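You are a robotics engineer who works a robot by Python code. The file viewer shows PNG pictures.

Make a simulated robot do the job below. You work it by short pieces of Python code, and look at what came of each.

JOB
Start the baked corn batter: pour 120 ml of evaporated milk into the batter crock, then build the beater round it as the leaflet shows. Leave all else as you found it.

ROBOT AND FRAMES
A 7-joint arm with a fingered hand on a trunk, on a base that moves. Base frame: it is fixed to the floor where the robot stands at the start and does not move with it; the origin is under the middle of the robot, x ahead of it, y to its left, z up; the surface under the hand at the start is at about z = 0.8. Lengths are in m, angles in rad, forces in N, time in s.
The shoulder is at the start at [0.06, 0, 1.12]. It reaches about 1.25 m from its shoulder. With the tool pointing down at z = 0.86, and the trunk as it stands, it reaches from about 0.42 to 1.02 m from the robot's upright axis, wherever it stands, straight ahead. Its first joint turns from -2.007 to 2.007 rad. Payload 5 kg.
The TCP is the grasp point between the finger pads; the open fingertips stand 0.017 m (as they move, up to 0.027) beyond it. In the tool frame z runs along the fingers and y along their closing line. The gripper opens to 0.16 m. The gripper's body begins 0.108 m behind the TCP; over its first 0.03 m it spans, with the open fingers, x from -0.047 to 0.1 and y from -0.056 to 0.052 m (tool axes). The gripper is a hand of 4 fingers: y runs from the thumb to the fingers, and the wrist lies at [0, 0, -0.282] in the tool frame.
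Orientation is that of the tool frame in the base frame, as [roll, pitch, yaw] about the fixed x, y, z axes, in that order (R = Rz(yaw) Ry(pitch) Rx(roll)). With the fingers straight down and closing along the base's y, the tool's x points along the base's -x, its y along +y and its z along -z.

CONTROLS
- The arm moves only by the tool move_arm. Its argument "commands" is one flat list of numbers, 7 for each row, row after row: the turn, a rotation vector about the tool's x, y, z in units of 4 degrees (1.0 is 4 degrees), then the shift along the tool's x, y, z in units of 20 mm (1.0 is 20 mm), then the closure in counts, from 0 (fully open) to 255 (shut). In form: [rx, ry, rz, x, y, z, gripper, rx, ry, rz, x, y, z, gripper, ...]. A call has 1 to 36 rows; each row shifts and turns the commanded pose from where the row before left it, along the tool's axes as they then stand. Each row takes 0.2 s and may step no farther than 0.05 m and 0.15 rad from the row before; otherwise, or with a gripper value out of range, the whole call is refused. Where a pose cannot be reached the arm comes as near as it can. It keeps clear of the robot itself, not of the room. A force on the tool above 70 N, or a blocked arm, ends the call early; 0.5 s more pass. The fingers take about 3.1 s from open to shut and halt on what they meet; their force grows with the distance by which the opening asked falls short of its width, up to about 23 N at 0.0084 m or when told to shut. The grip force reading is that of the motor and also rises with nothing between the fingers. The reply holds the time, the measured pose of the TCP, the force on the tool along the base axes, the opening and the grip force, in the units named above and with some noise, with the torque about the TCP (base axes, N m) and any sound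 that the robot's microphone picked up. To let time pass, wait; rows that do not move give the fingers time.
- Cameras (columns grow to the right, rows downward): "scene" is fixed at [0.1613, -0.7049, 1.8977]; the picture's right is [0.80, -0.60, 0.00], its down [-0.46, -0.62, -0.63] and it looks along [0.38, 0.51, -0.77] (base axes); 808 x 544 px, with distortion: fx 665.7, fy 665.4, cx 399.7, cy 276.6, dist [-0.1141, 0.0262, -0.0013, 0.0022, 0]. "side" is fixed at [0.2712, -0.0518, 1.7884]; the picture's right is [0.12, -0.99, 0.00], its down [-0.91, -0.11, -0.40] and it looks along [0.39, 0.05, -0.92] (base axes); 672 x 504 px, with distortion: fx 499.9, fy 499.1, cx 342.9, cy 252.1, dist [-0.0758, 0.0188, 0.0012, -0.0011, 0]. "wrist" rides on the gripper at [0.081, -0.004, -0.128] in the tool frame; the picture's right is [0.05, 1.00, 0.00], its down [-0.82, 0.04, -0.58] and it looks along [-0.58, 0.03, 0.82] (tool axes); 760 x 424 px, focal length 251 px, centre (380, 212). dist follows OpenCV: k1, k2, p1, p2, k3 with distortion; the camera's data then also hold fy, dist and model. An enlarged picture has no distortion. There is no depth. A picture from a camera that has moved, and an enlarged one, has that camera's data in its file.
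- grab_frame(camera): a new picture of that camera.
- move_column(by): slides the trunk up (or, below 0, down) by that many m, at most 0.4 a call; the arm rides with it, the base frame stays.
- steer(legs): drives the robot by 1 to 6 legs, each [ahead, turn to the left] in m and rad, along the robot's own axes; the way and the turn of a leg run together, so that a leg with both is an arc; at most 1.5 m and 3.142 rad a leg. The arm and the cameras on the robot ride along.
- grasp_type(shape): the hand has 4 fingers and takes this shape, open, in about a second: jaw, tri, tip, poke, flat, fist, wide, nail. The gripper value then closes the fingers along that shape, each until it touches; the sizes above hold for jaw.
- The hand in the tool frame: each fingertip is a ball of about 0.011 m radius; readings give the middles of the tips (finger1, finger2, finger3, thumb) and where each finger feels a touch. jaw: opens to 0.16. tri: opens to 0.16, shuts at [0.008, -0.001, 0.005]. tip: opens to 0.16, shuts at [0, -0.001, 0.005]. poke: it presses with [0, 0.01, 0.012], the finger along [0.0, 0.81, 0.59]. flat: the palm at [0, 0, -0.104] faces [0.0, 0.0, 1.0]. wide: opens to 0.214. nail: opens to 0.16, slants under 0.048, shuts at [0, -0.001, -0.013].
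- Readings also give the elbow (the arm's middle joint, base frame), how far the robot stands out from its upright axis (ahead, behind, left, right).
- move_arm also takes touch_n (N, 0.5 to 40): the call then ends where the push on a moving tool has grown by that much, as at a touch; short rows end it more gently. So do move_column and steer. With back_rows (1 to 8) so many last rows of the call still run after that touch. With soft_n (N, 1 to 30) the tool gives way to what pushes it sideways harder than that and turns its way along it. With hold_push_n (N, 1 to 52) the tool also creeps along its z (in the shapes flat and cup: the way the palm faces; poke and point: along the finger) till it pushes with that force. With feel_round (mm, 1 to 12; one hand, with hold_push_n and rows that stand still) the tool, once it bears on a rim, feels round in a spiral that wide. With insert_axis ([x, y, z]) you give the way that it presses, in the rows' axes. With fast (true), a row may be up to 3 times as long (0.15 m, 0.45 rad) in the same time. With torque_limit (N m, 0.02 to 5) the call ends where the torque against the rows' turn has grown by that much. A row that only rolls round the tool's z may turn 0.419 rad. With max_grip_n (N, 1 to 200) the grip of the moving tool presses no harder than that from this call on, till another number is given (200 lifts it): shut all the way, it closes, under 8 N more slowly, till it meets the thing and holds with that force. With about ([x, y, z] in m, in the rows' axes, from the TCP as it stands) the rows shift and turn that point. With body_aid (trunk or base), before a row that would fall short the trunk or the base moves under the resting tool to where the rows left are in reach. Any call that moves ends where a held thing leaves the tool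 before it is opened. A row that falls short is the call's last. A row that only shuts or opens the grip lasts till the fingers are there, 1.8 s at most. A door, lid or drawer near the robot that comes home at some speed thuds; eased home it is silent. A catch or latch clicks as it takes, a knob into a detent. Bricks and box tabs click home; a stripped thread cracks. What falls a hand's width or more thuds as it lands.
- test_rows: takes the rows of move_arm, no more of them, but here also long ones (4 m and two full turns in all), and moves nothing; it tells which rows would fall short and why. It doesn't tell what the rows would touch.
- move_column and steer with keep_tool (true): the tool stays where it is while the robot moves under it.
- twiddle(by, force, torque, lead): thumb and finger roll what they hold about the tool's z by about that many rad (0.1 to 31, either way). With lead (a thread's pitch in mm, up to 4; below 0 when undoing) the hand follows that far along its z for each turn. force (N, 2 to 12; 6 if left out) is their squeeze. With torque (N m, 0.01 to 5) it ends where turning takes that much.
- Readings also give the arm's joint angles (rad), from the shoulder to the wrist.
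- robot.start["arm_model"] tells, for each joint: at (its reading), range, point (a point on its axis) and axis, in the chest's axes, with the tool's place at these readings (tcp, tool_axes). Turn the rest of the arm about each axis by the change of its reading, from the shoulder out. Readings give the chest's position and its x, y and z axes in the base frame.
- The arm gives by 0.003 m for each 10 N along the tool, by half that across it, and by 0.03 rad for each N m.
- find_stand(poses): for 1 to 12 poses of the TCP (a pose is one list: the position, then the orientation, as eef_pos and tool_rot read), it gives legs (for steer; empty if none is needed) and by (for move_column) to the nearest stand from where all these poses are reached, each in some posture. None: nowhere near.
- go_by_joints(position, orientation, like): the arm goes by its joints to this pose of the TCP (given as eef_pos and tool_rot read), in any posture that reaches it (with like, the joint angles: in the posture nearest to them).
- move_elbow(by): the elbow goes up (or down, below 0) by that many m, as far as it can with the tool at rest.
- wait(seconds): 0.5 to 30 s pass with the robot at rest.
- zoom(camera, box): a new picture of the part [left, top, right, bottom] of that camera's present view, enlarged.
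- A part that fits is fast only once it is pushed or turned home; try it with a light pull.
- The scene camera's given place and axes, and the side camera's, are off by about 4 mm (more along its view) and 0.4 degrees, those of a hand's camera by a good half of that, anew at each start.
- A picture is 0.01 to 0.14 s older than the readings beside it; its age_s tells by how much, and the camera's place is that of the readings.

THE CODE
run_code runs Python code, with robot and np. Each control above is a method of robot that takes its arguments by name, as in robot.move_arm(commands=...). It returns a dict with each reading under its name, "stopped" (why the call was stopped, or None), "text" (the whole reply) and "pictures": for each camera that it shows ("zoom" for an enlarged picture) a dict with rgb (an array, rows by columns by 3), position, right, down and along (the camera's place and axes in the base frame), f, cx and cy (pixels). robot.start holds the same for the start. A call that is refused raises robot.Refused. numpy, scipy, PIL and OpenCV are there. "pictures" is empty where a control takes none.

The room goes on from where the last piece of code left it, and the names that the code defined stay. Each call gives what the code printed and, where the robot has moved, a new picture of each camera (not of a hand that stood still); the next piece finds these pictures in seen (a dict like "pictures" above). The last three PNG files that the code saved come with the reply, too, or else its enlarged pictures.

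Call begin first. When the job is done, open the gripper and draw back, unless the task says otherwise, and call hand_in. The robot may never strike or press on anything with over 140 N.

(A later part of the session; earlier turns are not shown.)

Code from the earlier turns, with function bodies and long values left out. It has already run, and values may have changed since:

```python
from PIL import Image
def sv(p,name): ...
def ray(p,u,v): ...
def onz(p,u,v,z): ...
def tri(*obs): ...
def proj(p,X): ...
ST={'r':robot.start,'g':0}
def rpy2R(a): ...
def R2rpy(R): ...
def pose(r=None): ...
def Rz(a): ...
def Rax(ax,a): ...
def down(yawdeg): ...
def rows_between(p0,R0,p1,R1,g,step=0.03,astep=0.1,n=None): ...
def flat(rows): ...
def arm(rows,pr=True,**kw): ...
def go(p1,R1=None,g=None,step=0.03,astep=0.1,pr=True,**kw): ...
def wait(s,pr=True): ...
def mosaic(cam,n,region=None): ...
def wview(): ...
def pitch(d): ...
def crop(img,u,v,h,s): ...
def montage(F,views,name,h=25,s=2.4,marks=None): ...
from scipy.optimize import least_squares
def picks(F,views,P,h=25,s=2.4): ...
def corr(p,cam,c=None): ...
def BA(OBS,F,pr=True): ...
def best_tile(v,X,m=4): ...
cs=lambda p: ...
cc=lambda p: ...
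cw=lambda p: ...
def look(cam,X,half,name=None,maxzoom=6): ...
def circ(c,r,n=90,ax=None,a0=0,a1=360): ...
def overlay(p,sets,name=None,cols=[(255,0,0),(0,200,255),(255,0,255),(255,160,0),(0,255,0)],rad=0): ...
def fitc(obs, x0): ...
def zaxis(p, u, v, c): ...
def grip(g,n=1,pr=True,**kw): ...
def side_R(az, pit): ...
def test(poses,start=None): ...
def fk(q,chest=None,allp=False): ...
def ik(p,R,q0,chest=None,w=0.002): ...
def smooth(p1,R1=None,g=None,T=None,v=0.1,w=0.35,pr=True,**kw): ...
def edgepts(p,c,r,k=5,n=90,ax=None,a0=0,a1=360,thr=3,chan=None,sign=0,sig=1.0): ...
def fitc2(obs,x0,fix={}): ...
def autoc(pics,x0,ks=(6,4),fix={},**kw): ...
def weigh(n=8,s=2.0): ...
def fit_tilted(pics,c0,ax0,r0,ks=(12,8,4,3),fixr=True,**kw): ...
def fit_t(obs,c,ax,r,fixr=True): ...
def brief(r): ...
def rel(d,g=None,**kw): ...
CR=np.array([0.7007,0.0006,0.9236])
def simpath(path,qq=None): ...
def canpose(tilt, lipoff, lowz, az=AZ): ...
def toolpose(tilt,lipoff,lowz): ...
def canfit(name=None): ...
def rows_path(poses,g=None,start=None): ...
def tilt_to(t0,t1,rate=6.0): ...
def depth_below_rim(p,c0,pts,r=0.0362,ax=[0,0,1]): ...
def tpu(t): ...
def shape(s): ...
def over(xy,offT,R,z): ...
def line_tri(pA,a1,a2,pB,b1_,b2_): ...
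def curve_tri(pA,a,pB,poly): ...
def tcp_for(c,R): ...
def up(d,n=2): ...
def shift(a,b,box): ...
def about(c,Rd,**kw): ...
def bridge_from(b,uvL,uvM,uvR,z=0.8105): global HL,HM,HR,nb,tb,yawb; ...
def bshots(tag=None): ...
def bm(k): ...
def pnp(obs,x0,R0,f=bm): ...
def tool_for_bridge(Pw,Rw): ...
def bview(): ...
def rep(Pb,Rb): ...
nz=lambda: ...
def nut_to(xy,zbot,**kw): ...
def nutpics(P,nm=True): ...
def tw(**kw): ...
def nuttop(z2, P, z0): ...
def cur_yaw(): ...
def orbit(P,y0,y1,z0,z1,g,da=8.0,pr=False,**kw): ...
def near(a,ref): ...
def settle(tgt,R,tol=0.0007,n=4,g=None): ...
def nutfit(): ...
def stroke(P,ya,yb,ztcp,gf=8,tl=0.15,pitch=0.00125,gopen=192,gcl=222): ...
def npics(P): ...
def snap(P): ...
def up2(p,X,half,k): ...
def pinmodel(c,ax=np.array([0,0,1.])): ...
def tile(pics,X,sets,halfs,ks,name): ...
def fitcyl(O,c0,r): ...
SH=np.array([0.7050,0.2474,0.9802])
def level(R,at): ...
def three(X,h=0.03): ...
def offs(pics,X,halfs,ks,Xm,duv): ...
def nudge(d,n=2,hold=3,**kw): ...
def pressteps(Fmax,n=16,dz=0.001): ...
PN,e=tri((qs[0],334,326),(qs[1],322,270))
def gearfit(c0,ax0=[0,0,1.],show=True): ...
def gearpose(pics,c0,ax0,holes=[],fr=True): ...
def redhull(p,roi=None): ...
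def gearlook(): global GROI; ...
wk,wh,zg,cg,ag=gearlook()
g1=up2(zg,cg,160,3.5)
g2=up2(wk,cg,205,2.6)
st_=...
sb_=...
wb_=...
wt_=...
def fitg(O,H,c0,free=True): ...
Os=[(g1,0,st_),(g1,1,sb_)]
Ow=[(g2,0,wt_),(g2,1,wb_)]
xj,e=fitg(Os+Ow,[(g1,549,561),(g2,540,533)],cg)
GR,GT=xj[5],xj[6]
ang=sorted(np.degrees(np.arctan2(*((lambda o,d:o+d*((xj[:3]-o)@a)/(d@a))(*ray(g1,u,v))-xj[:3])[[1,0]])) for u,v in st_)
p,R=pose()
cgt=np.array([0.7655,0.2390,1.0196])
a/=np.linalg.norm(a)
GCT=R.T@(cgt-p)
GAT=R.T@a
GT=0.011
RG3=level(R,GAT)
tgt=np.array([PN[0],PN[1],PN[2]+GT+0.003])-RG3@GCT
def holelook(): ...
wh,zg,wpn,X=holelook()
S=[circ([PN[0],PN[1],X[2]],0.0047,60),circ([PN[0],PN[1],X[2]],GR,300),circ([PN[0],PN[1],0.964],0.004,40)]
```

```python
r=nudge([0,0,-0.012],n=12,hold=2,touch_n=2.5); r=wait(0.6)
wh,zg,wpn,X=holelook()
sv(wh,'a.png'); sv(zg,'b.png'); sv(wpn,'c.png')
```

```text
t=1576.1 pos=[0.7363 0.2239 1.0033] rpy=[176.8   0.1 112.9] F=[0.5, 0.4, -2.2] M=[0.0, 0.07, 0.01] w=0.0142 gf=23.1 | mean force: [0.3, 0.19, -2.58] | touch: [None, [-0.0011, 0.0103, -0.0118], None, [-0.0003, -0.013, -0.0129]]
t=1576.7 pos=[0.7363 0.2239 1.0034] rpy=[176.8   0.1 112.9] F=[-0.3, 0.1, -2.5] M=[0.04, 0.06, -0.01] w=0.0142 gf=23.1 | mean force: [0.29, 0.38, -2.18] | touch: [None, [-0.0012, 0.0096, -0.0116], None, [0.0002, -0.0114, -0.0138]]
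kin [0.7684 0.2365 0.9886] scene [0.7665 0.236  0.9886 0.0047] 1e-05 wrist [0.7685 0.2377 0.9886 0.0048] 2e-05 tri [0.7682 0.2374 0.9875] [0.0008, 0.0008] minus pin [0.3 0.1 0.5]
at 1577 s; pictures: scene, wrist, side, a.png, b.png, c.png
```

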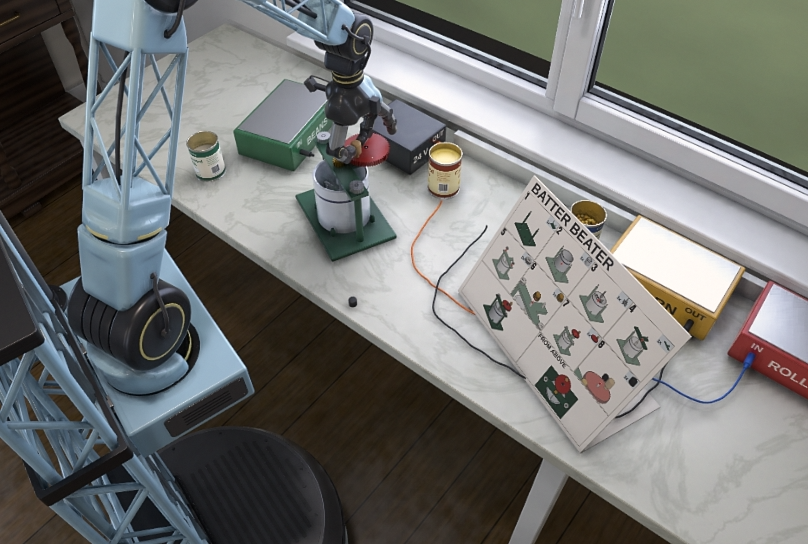

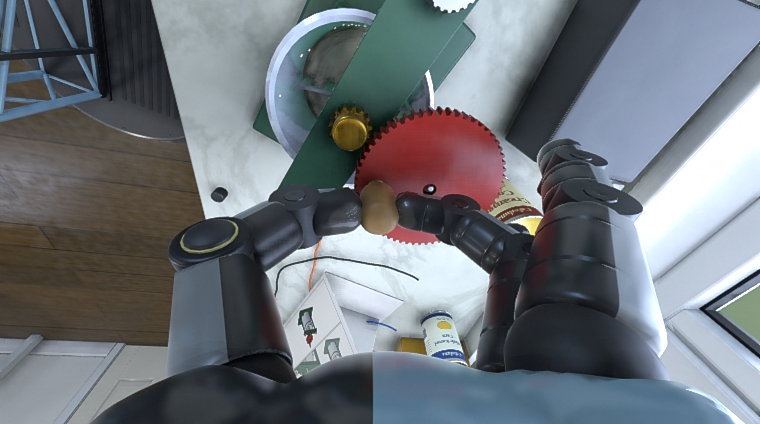

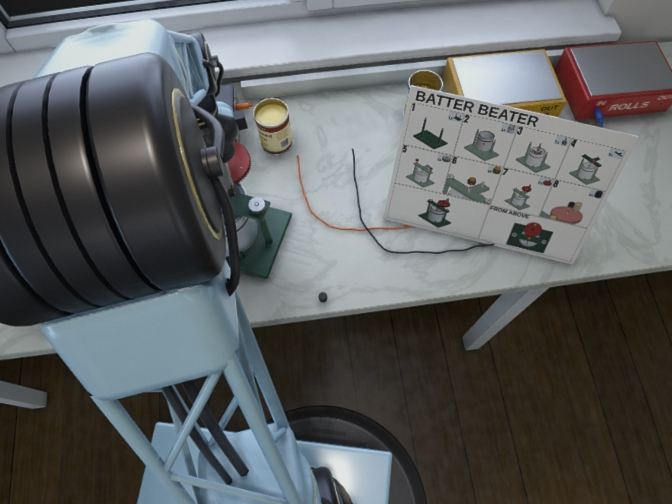

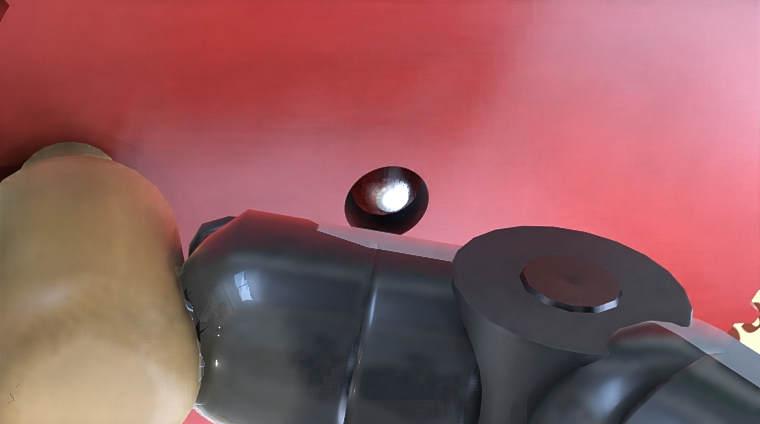

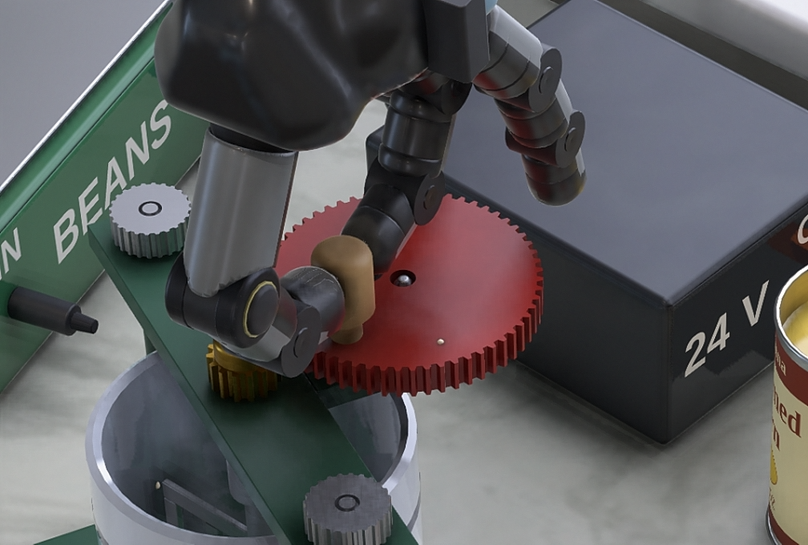

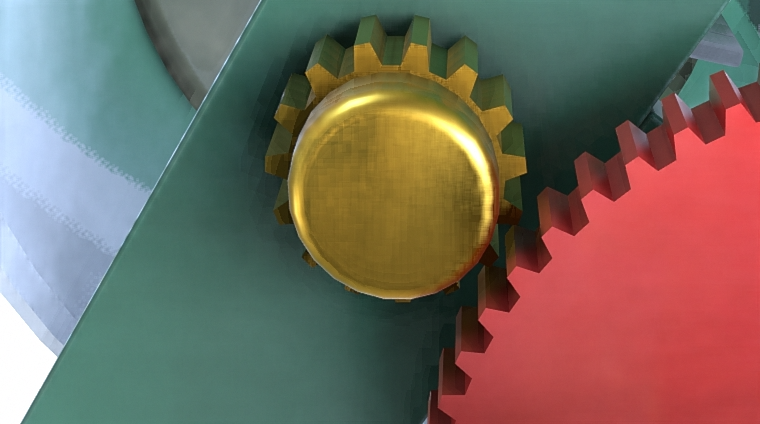

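```python
r=nudge([0,0,-0.016],n=16,hold=2,touch_n=4); r=wait(0.6)
p,R=pose(); c0=p+R@GCT; print(c0)
wh=look('wrist',c0,0.02,'a.png'); zg=look('scene',c0,0.03); wpn=look('wrist',SH+[0,0,0.004],0.02,'c.png')
overlay(zg,[circ([PN[0],PN[1],0.975],GR,300),circ([PN[0],PN[1],0.964],GR,300)],'b.png')
```

```text
t=1580.2 pos=[0.7349 0.2252 0.9923] rpy=[176.8   0.1 112.9] F=[1.5, 0.2, -0.9] M=[-0.04, 0.08, 0.01] w=0.0146 gf=23.3 STOP:stopped in row 15: the force on the tool changed by as much as was asked; the commanded pose now lies on the r | touch: [None, [-0.0016, 0.0096, -0.0118], None, [-0.0005, -0.0111, -0.0134]]
t=1580.8 pos=[0.735  0.2253 0.9923] rpy=[176.8   0.1 112.9] F=[0.3, -0.2, -1.9] M=[-0.05, 0.05, 0.04] w=0.0146 gf=22.9 | mean force: [0.4, 0.01, -1.37] | touch: [None, [-0.001, 0.0096, -0.0119], None, [0.0003, -0.0116, -0.0128]]
[0.7671 0.2379 0.9775]
at 1581 s; pictures: scene, wrist, side, a.png, c.png, b.png
```

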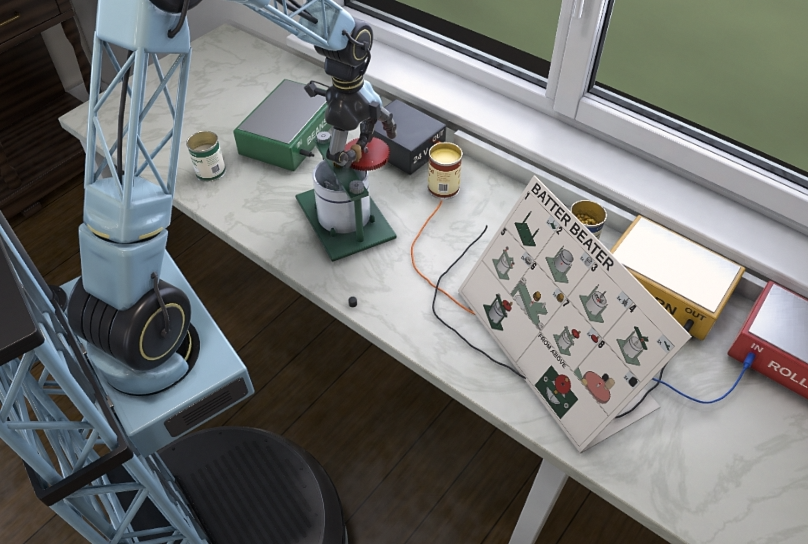

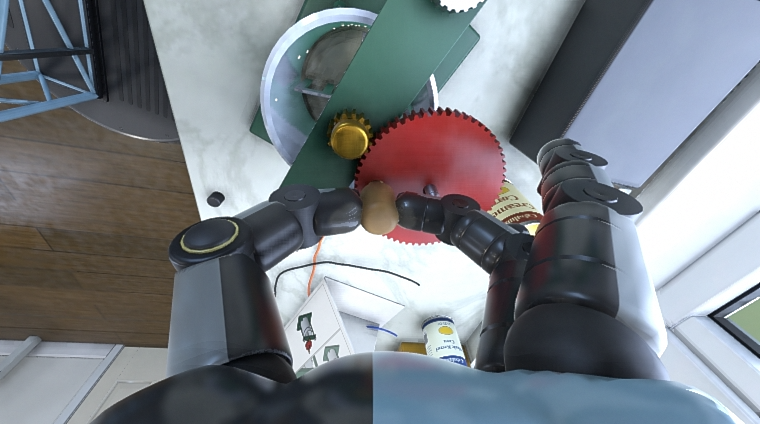

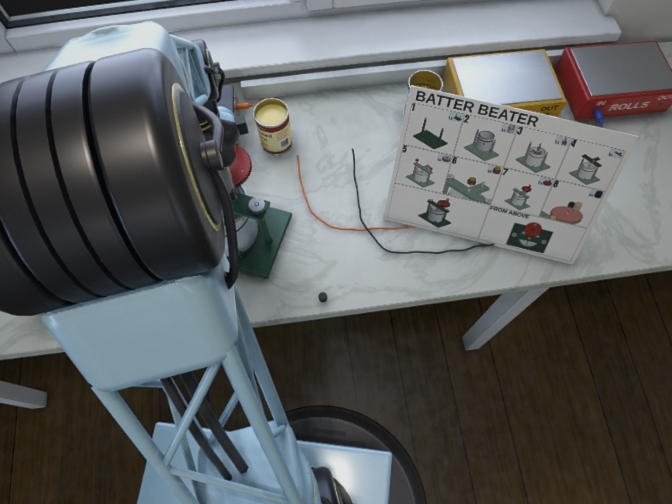

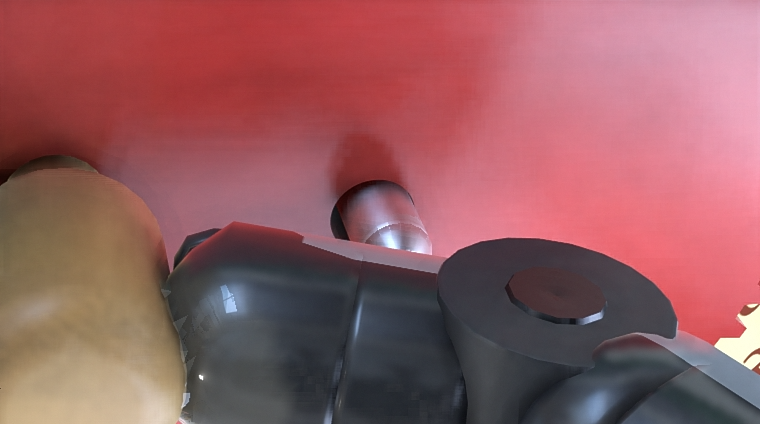

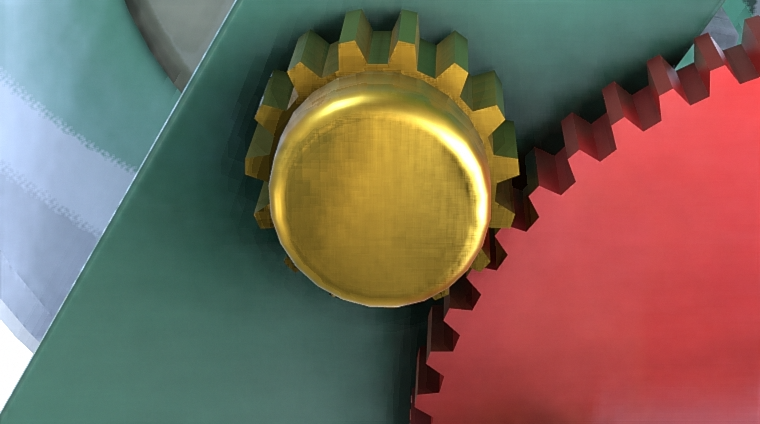

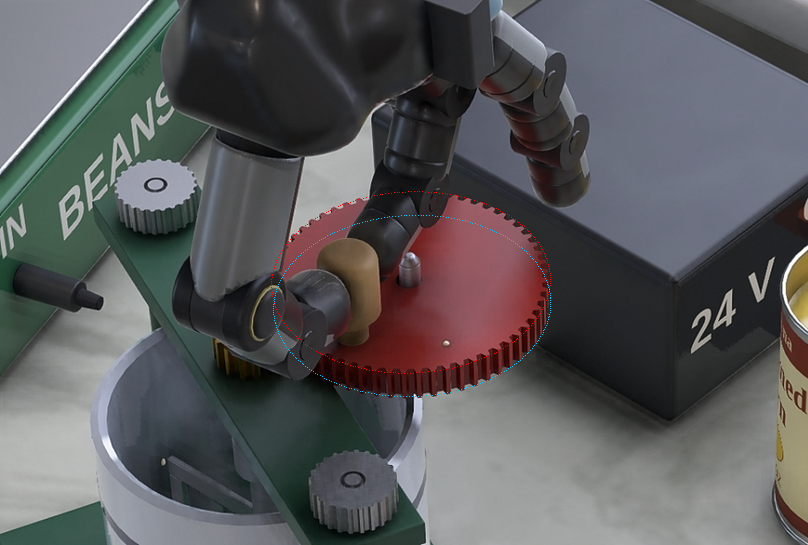

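```python
r=nudge([0,0,-0.003],n=5,hold=3,touch_n=5); r=wait(0.6)
r=arm([[0,0,0,0,0,0,225]]*2+[[0,0,0,0,0,0,200]]*2)
up(0.045,4); wait(0.5,False)
X=np.array([PN[0],PN[1],0.975])
wk=look('wrist',X,0.07,'a.png'); zg=look('scene',X,0.03); wpn=look('wrist',SH+[0.008,0,0.0],0.02,'c.png')
overlay(zg,[circ([PN[0],PN[1],0.975],GR,300),circ([PN[0],PN[1],0.964],GR,300)],'b.png')
```

```text
t=1582.6 pos=[0.7349 0.2254 0.9922] rpy=[176.9   0.1 112.9] F=[0.8, -0.4, -1.6] M=[-0.04, 0.09, 0.02] w=0.0148 gf=23.1 STOP:stopped in row 6: the force on the tool changed by as much as was asked; the commanded pose now lies on the ro | touch: [None, [-0.0011, 0.0101, -0.012], None, [-0.0002, -0.0118, -0.0128]]
t=1583.2 pos=[0.735  0.2254 0.9922] rpy=[176.8   0.1 112.9] F=[-0.5, 0.0, -0.6] M=[-0.03, 0.06, 0.03] w=0.0148 gf=23.4 | mean force: [0.51, 0.29, -1.19] | touch: [None, [-0.0011, 0.0098, -0.0116], None, [-0.0005, -0.012, -0.0136]]
t=1585.3 pos=[0.735  0.2256 0.992 ] rpy=[176.5   0.1 112.9] F=[-0.6, -0.3, 0.4] M=[0.04, -0.04, 0.0] w=0.0358 gf=0.0 | mean force: [-0.14, -0.3, 0.13]
t=1586.8 pos=[0.7333 0.2255 1.037 ] rpy=[176.5   0.1 112.9] F=[-0.5, 0.2, -0.8] M=[-0.02, 0.01, -0.01] w=0.0358 gf=0.1 | mean force: [-0.25, 0.04, 0.12]
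at 1587 s; pictures: scene, wrist, side, a.png, c.png, b.png
```

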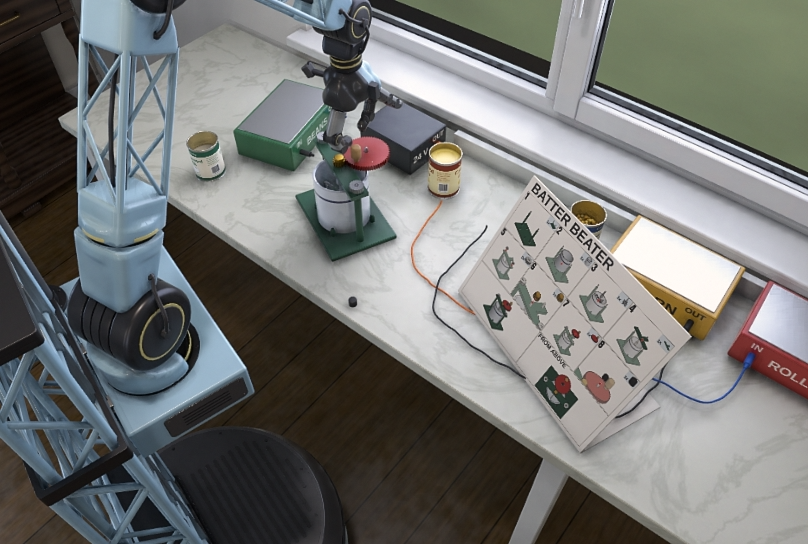

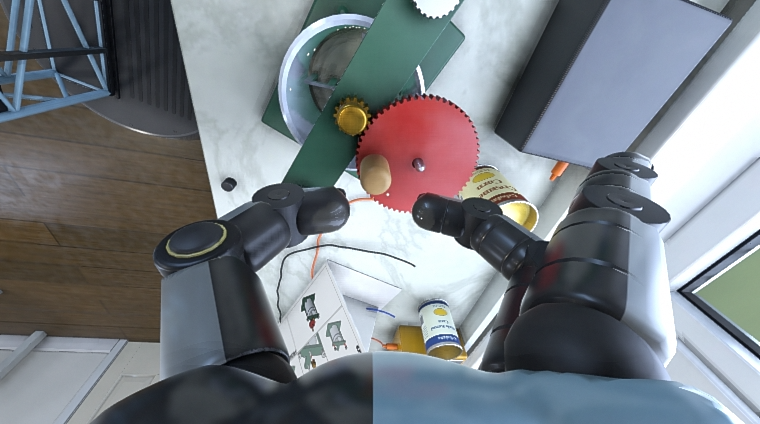

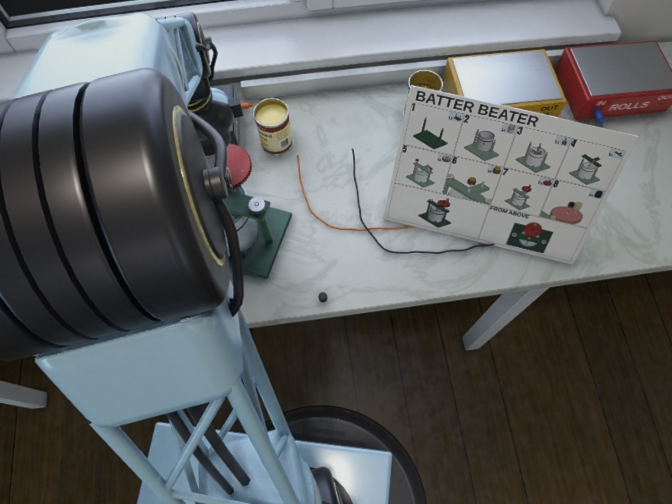

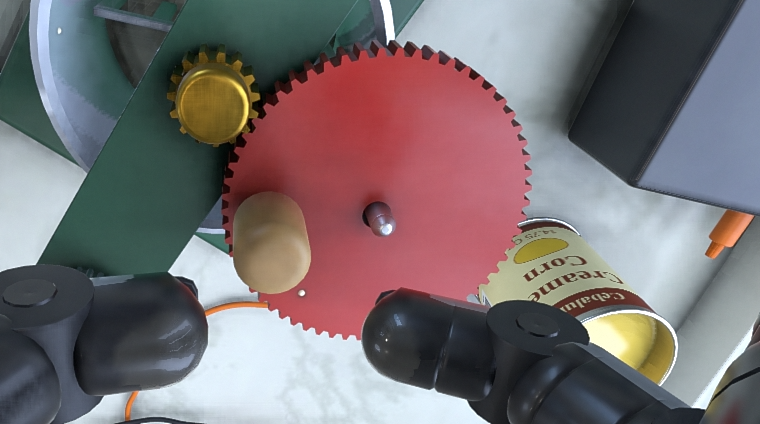

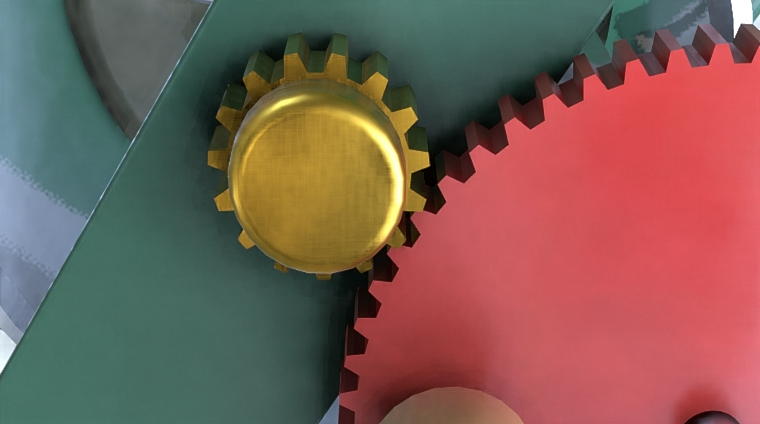

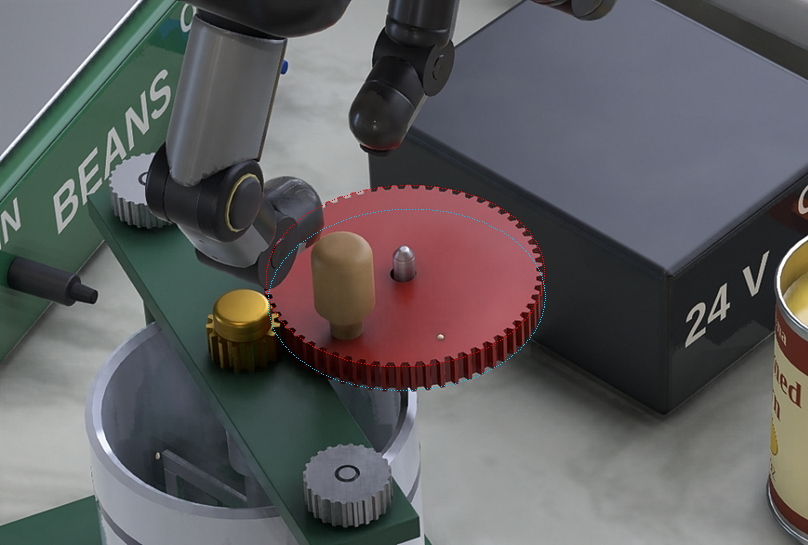

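```python
RC=down(-150)
p,R=pose()
path=[([0.70,0.17,1.07],down(-100)),([0.59,0.035,1.04],RC),([0.58,0.027,0.86],RC),([0.58,0.027,0.80],RC)]
test(path); simpath(path)
up(0.03,2)
smooth([0.59,0.035,1.05],RC,w=0.5)
smooth([0.58,0.027,0.855],RC); wait(0.6,False)
X=np.array([0.58,0.027,0.81])
wp=look('wrist',X,0.025); zp=look('scene',X,0.02)
c1=up2(wp,X,130,2.5); c2=up2(zp,X,65,5)
Image.fromarray(np.hstack([c1['rgb'],c2['rgb']])).save('a.png')
```

```text
8 every row is in reach
fingertips at the last pose, as now bent (base frame): [[0.667, -0.065, 0.813], [0.594, 0.002, 0.812], [0.615, -0.094, 0.812], [0.565, 0.052, 0.814]]
[0.7  0.17 1.07] [-0.45  0.23 -0.16  1.99  0.04  0.92  0.45] 0.0 [[0.32, 0.06, 1.6], [0.7, 0.17, 1.35]]
[0.59  0.035 1.04 ] [-0.39  0.03 -0.32  2.33  0.01  0.78  1.12] 0.0 [[0.24, 0.01, 1.62], [0.59, 0.03, 1.32]]
[0.58  0.027 0.86 ] [-0.23  0.38 -0.19  2.46  0.23  0.31  0.89] 0.0 [[0.4, 0.05, 1.57], [0.58, 0.03, 1.14]]
[0.58  0.027 0.8  ] [-0.14  0.53 -0.09  2.46  0.28  0.16  0.84] 0.0 [[0.46, 0.04, 1.53], [0.58, 0.03, 1.08]]
t=1588.4 pos=[0.734  0.2244 1.065 ] rpy=[176.5   0.1 112.9] F=[0.0, 0.7, 0.0] M=[-0.03, 0.01, -0.01] w=0.0358 gf=0.0 | mean force: [-0.31, -0.17, 0.12]
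t=1593.4 pos=[0.5906 0.036  1.0512] rpy=[-180.     0.1   30. ] F=[0.8, 1.1, -0.3] M=[0.0, -0.02, 0.0] w=0.0358 gf=0.0
t=1596.8 pos=[0.5789 0.0267 0.8549] rpy=[-180.     0.2   30. ] F=[-0.7, 0.6, -0.3] M=[0.0, -0.01, -0.01] w=0.0358 gf=0.0
at 1597 s; pictures: scene, wrist, side, a.png
```

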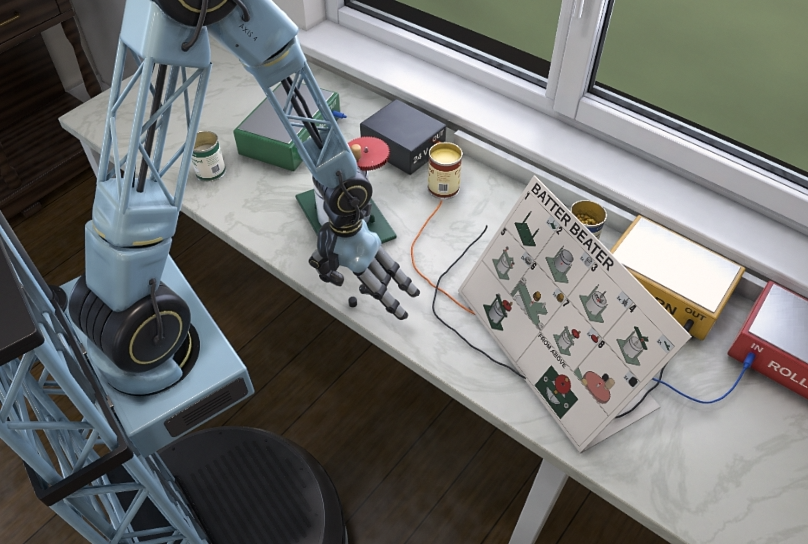

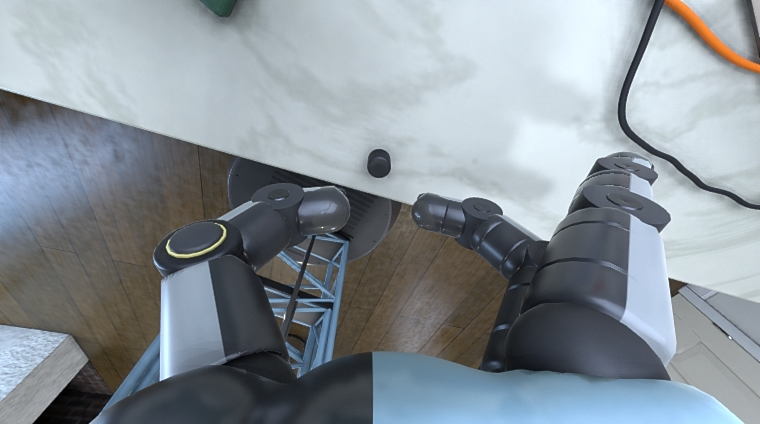

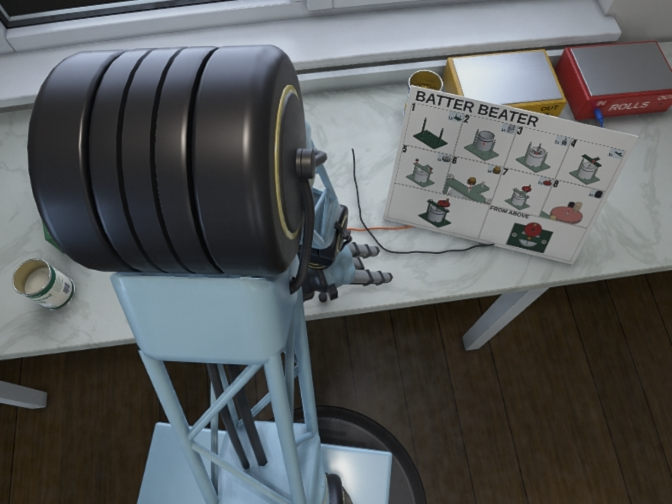

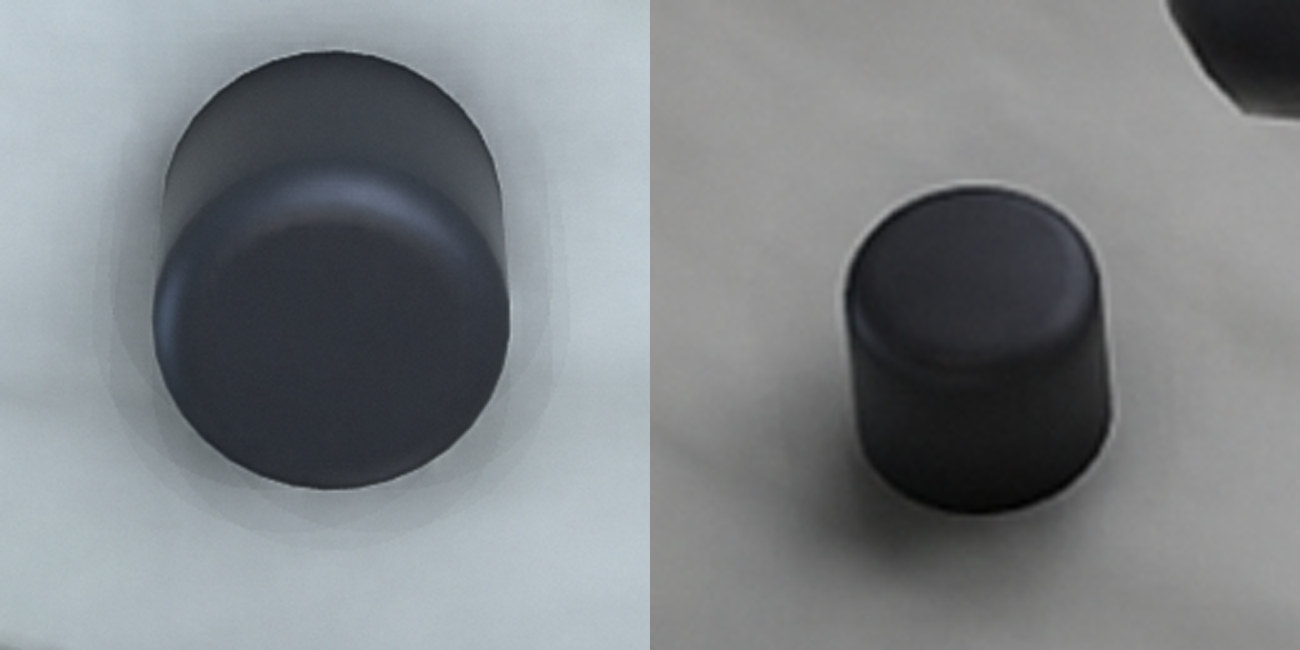

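```python
wb_=[(332,50),(250,72),(200,115),(170,170),(415,72),(465,118),(495,175)]
sb_=[(330,514),(270,500),(225,465),(390,501),(440,465),(461,420)]
xb,e=fitc([(c1,wb_),(c2,sb_)],[0.58,0.027,0.8,0.009]); print(xb,e)
print(fitc2([(c1,wb_)],xb,{2:0.7995}),fitc2([(c2,sb_)],xb,{2:0.7995}))
def capmodel(c,ax=np.array([0,0,1.]),r=None,h=0.018):
    r=r or CR
    return [circ(c,r,90,ax),circ(c+ax*(h-0.002),r,90,ax),circ(c+ax*h,r-0.002,90,ax)]
CR=xb[3]
Image.fromarray(np.hstack([overlay(c1,capmodel(xb[:3]),rad=1),overlay(c2,capmodel(xb[:3]),rad=1)])).save('a.png')
```

```text
[0.581  0.0278 0.7991 0.0089] 0.000314271304484711
(array([0.5816, 0.0277, 0.7995, 0.0088]), 4e-05) (array([0.5804, 0.0277, 0.7995, 0.0088]), 2e-05)
at 1597 s; pictures: a.png
```

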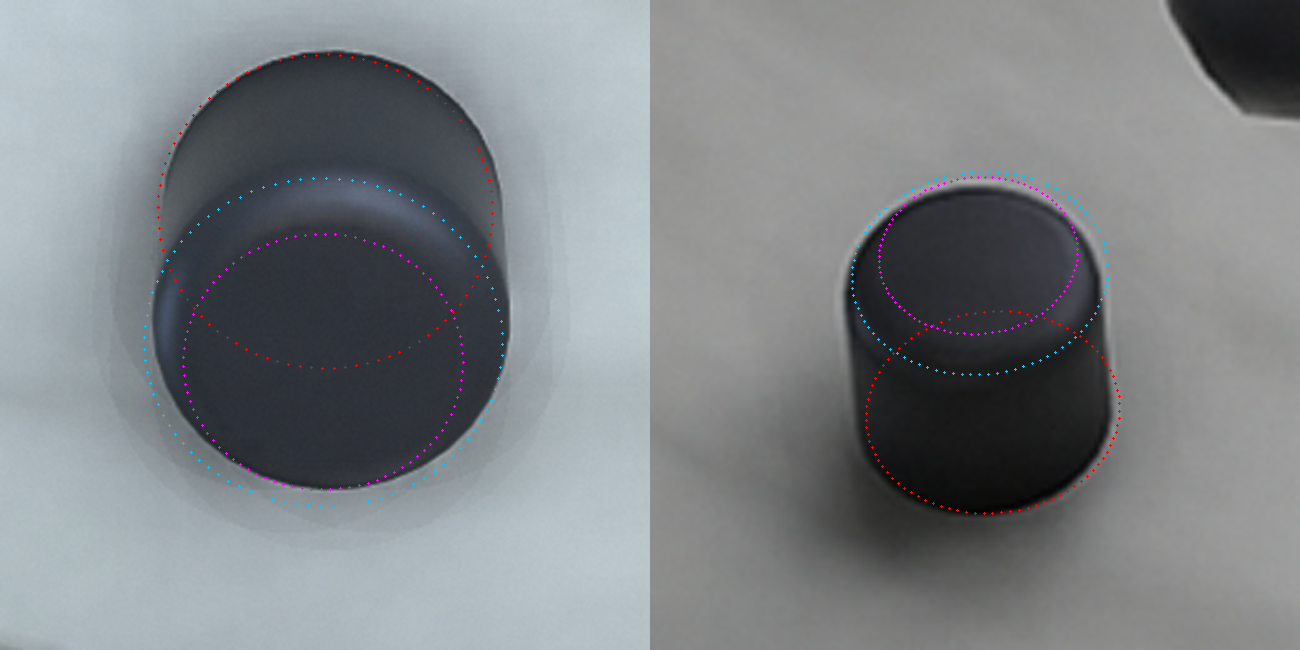

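```python
CAP0=np.array([0.581,0.0277,0.7995]); CR=0.0088
RC=down(-235)
t0=np.array([CAP0[0],CAP0[1],0.799])-RC@np.array([0.0005,-0.0015,0])
test([(t0+[0,0,0.05],down(-190)),(t0+[0,0,0.05],RC),(t0,RC)])
smooth(t0+[0,0,0.05],RC,g=206,w=0.5)
go(t0+[0,0,0.025],RC,step=0.01,touch_n=3,pr=False); wait(0.6,False); print(settle(t0+[0,0,0.025],RC,0.001,2)); print(ST['r']['joint angles'])
p,R=pose()
wp=look('wrist',CAP0+[0,0,0.012],0.03)
overlay(wp,capmodel(CAP0,h=0.0165),'a.png')
```

```text
5 every row is in reach
fingertips at the last pose, as now bent (base frame): [[0.497, -0.068, 0.811], [0.557, 0.011, 0.811], [0.463, -0.018, 0.81], [0.604, 0.044, 0.813]]
t=1602.4 pos=[0.5793 0.0257 0.8475] rpy=[-179.8    0.1  -55.1] F=[-0.1, 0.3, 0.0] M=[0.05, 0.0, -0.04] w=0.0304 gf=0.0
[-0.0003  0.0006  0.0002]
[-0.483, 0.506, -0.456, 2.461, 0.77, 0.305, 1.866]
at 1604 s; pictures: scene, wrist, side, a.png
```

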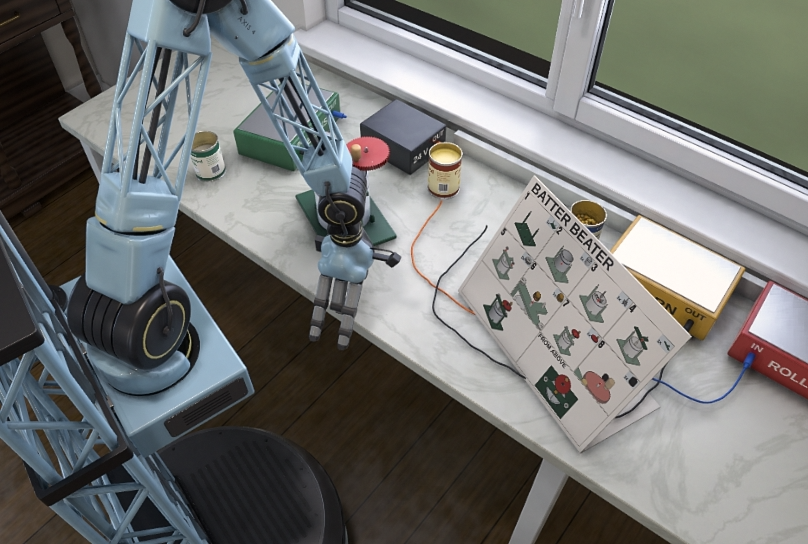

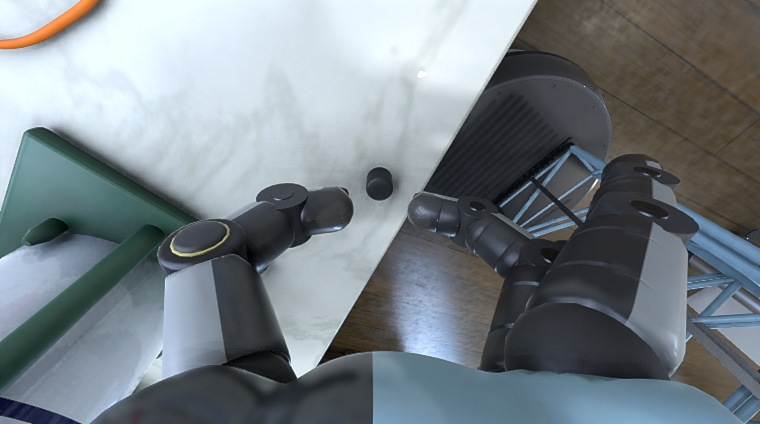

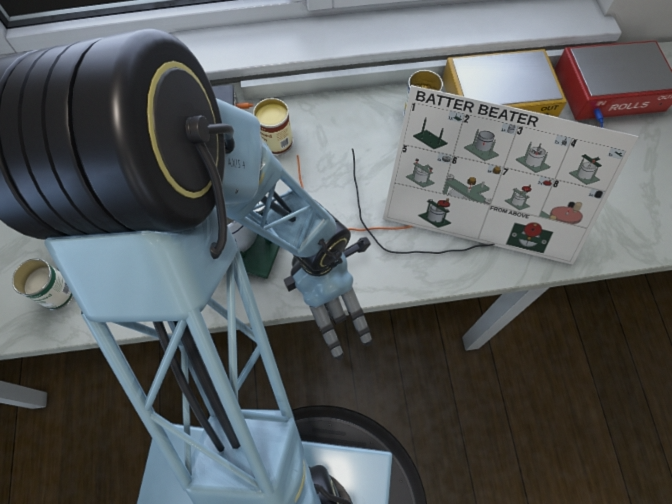

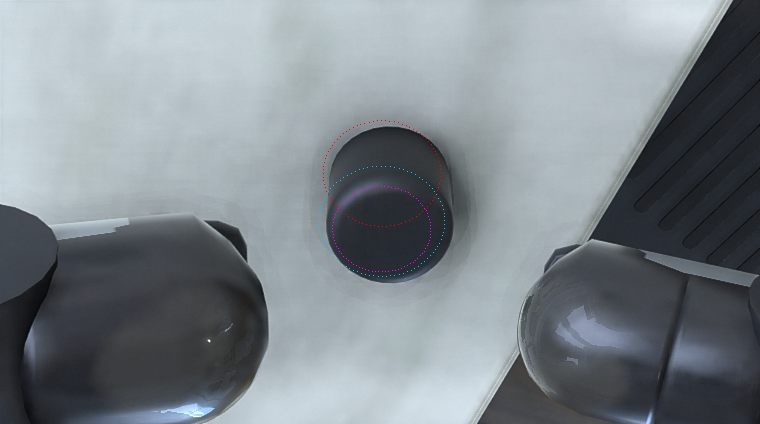

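```python
u,v=proj(wp,CAP0)[0]; C1=onz(wp,u+8,v+6,0.7995); print(C1)
t0=np.array([C1[0],C1[1],0.799])-RC@np.array([0.0005,-0.0015,0])
r=go(t0+[0,0,-0.003],RC,step=0.003,touch_n=2.5); r=wait(0.5)
p,R=pose()
wp=look('wrist',C1+[0,0,0.012],0.03)
ctr=p+R@[0.0005,-0.0015,0]
overlay(wp,capmodel(np.array([ctr[0],ctr[1],0.7995]),h=0.0165),'a.png')
```

```text
[0.5794 0.0278 0.7995]
t=1607.1 pos=[0.5791 0.0276 0.7993] rpy=[-179.9    0.1  -55.1] F=[-0.1, -0.1, 0.5] M=[-0.01, 0.0, -0.02] w=0.0307 gf=0.1 STOP:stopped in row 10: the force on the tool changed by as much as was asked; the commanded pose now lies on the r | touch: [None, [0.0004, 0.0189, -0.0011], None, [-0.0003, -0.0277, -0.0011]]
t=1607.6 pos=[0.5803 0.0257 0.7996] rpy=[-179.9    0.1  -55.1] F=[0.7, 0.2, 0.7] M=[-0.04, -0.01, -0.01] w=0.0308 gf=0.2 | mean force: [-0.04, 0.06, 0.59] | touch: [None, [0.0005, 0.0188, -0.0013], None, None]
at 1608 s; pictures: scene, wrist, side, a.png
```

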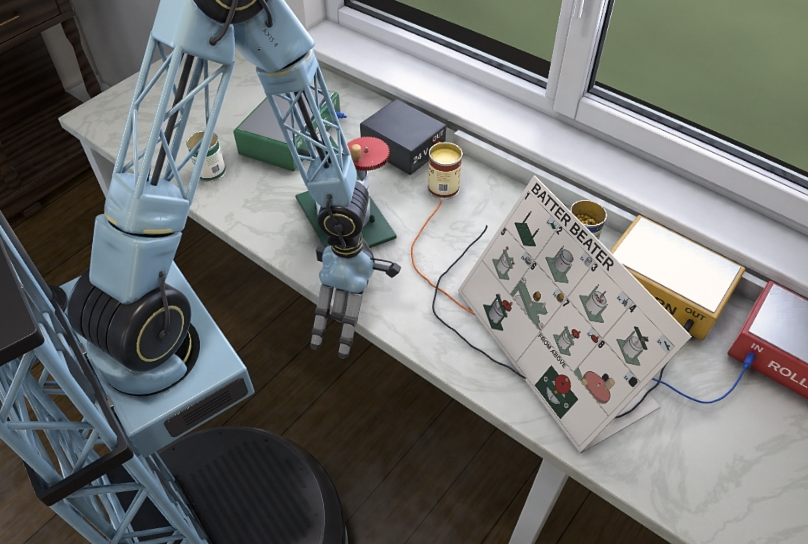

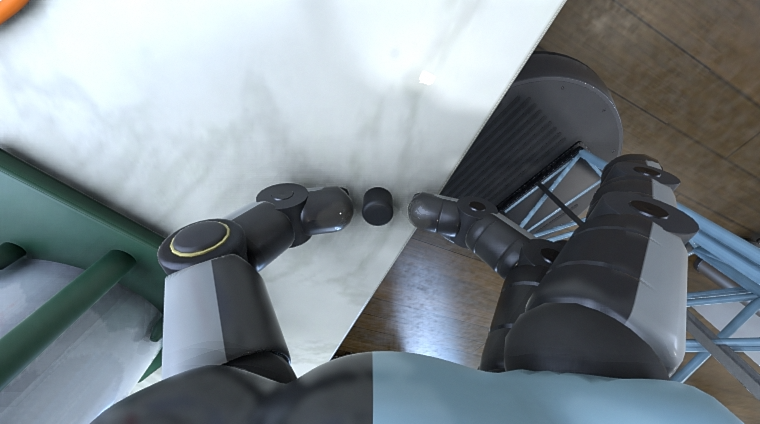

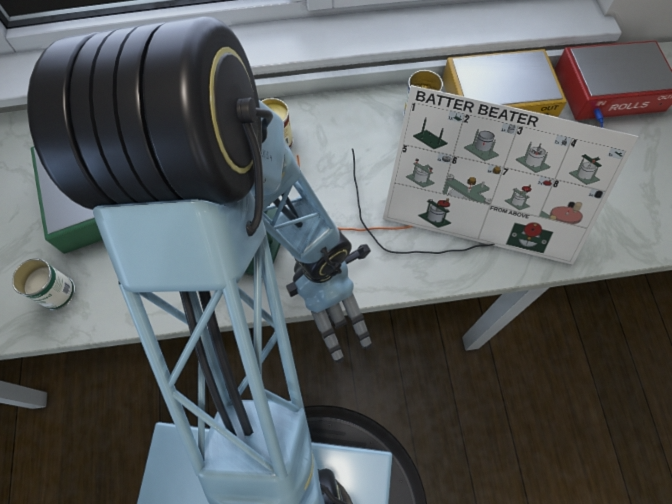

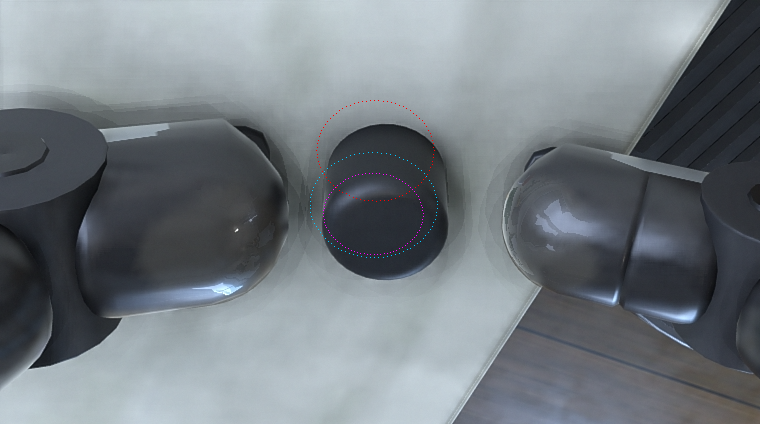

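```python
r=wait(0.6)
p,R=pose()
wp=look('wrist',p+[0,0,0.01],0.03)
print(R.T@(wp['position']-p), R.T@wp['along'])
ctr=p+R@[0.0005,-0.0015,0]
overlay(wp,capmodel(np.array([ctr[0],ctr[1],0.7995]),h=0.0165),'a.png')
```

```text
t=1608.2 pos=[0.5803 0.0257 0.7996] rpy=[-179.9    0.1  -55.1] F=[-0.7, 1.3, 0.4] M=[0.0, 0.02, 0.0] w=0.0308 gf=0.2 | mean force: [0.08, 0.5, 0.98] | touch: [None, [0.0015, 0.0186, -0.0012], None, None]
[ 0.0789 -0.0027 -0.1297] [-0.576   0.0303  0.8169]
at 1608 s; pictures: scene, wrist, side, a.png
```

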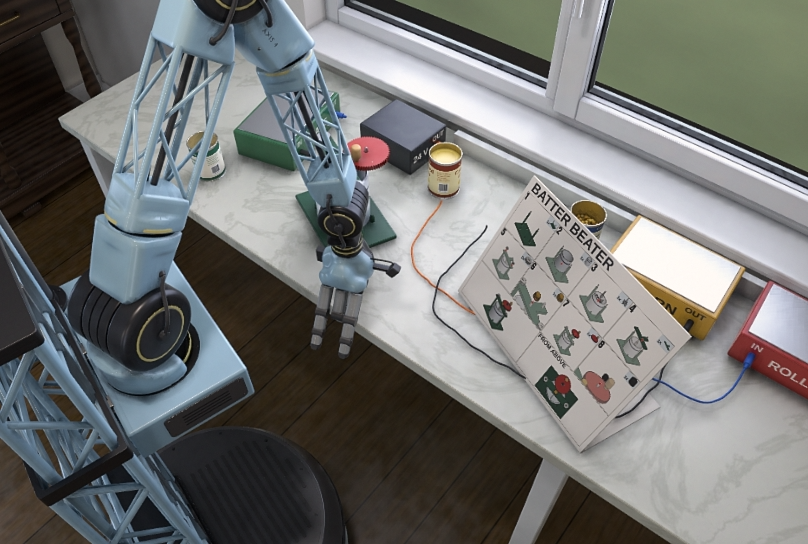

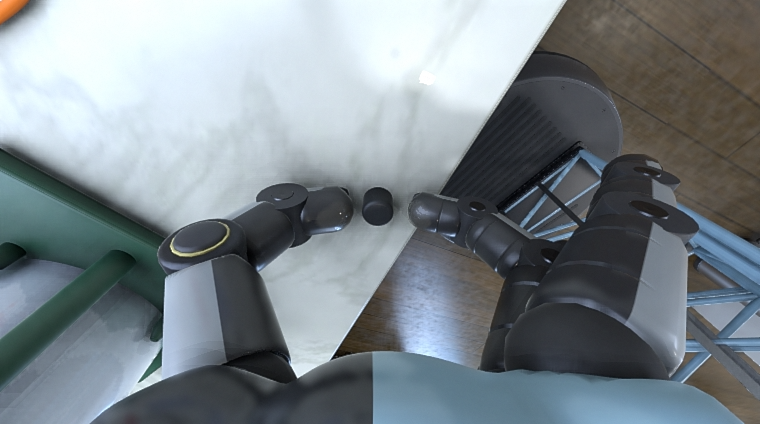

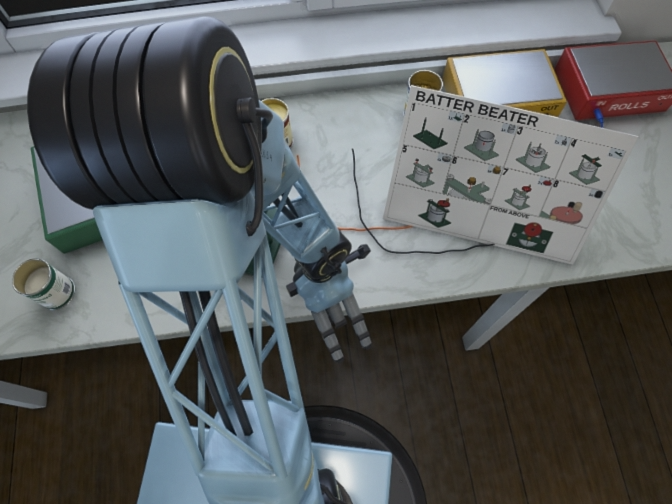

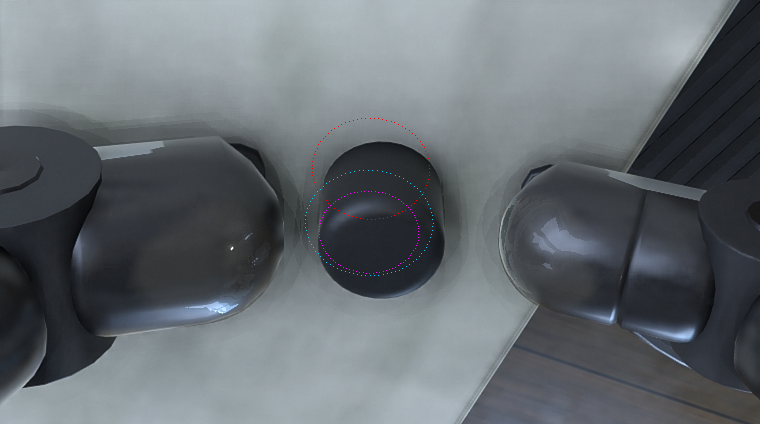

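```python
r=arm([[0,0,0,0,0,0,243]]*5,max_grip_n=7,hold_push_n=3)
r=wait(0.5)
r=up(0.02,3)
p,R=pose()
wp=look('wrist',p+[0,0,0.01],0.03,'a.png'); print(r['fingertips'])
```

```text
t=1610.6 pos=[0.5791 0.0262 0.7977] rpy=[-179.9    0.1  -55.1] F=[1.6, 0.4, 5.0] M=[0.02, 0.02, -0.01] w=0.0155 gf=6.8 | mean force: [0.45, 0.48, 3.77] | touch: [None, [0.0, 0.0093, -0.0131], None, [-0.0003, -0.0125, -0.0122]]
t=1611.1 pos=[0.5791 0.0262 0.7977] rpy=[-179.9    0.1  -55.1] F=[1.2, 1.0, 3.4] M=[0.01, 0.0, -0.03] w=0.0155 gf=7.0 | mean force: [0.4, 0.77, 3.72] | touch: [None, [0.0001, 0.0091, -0.0125], None, [-0.0003, -0.0121, -0.0114]]
t=1612.4 pos=[0.5779 0.0281 0.8169] rpy=[-179.9    0.1  -55.1] F=[0.3, 0.3, -0.3] M=[0.05, 0.0, -0.03] w=0.0137 gf=7.1 | mean force: [-0.38, -0.17, -0.07] | touch: [None, [-0.0005, 0.0079, -0.0127], None, [0.0002, -0.0097, -0.0128]]
[[0.0304, 0.0949, 0.004], [-0.0003, 0.0178, -0.011], [-0.0299, 0.1016, 0.0017], [-0.0012, -0.0201, -0.0141]]
at 1612 s; pictures: scene, wrist, side, a.png
```

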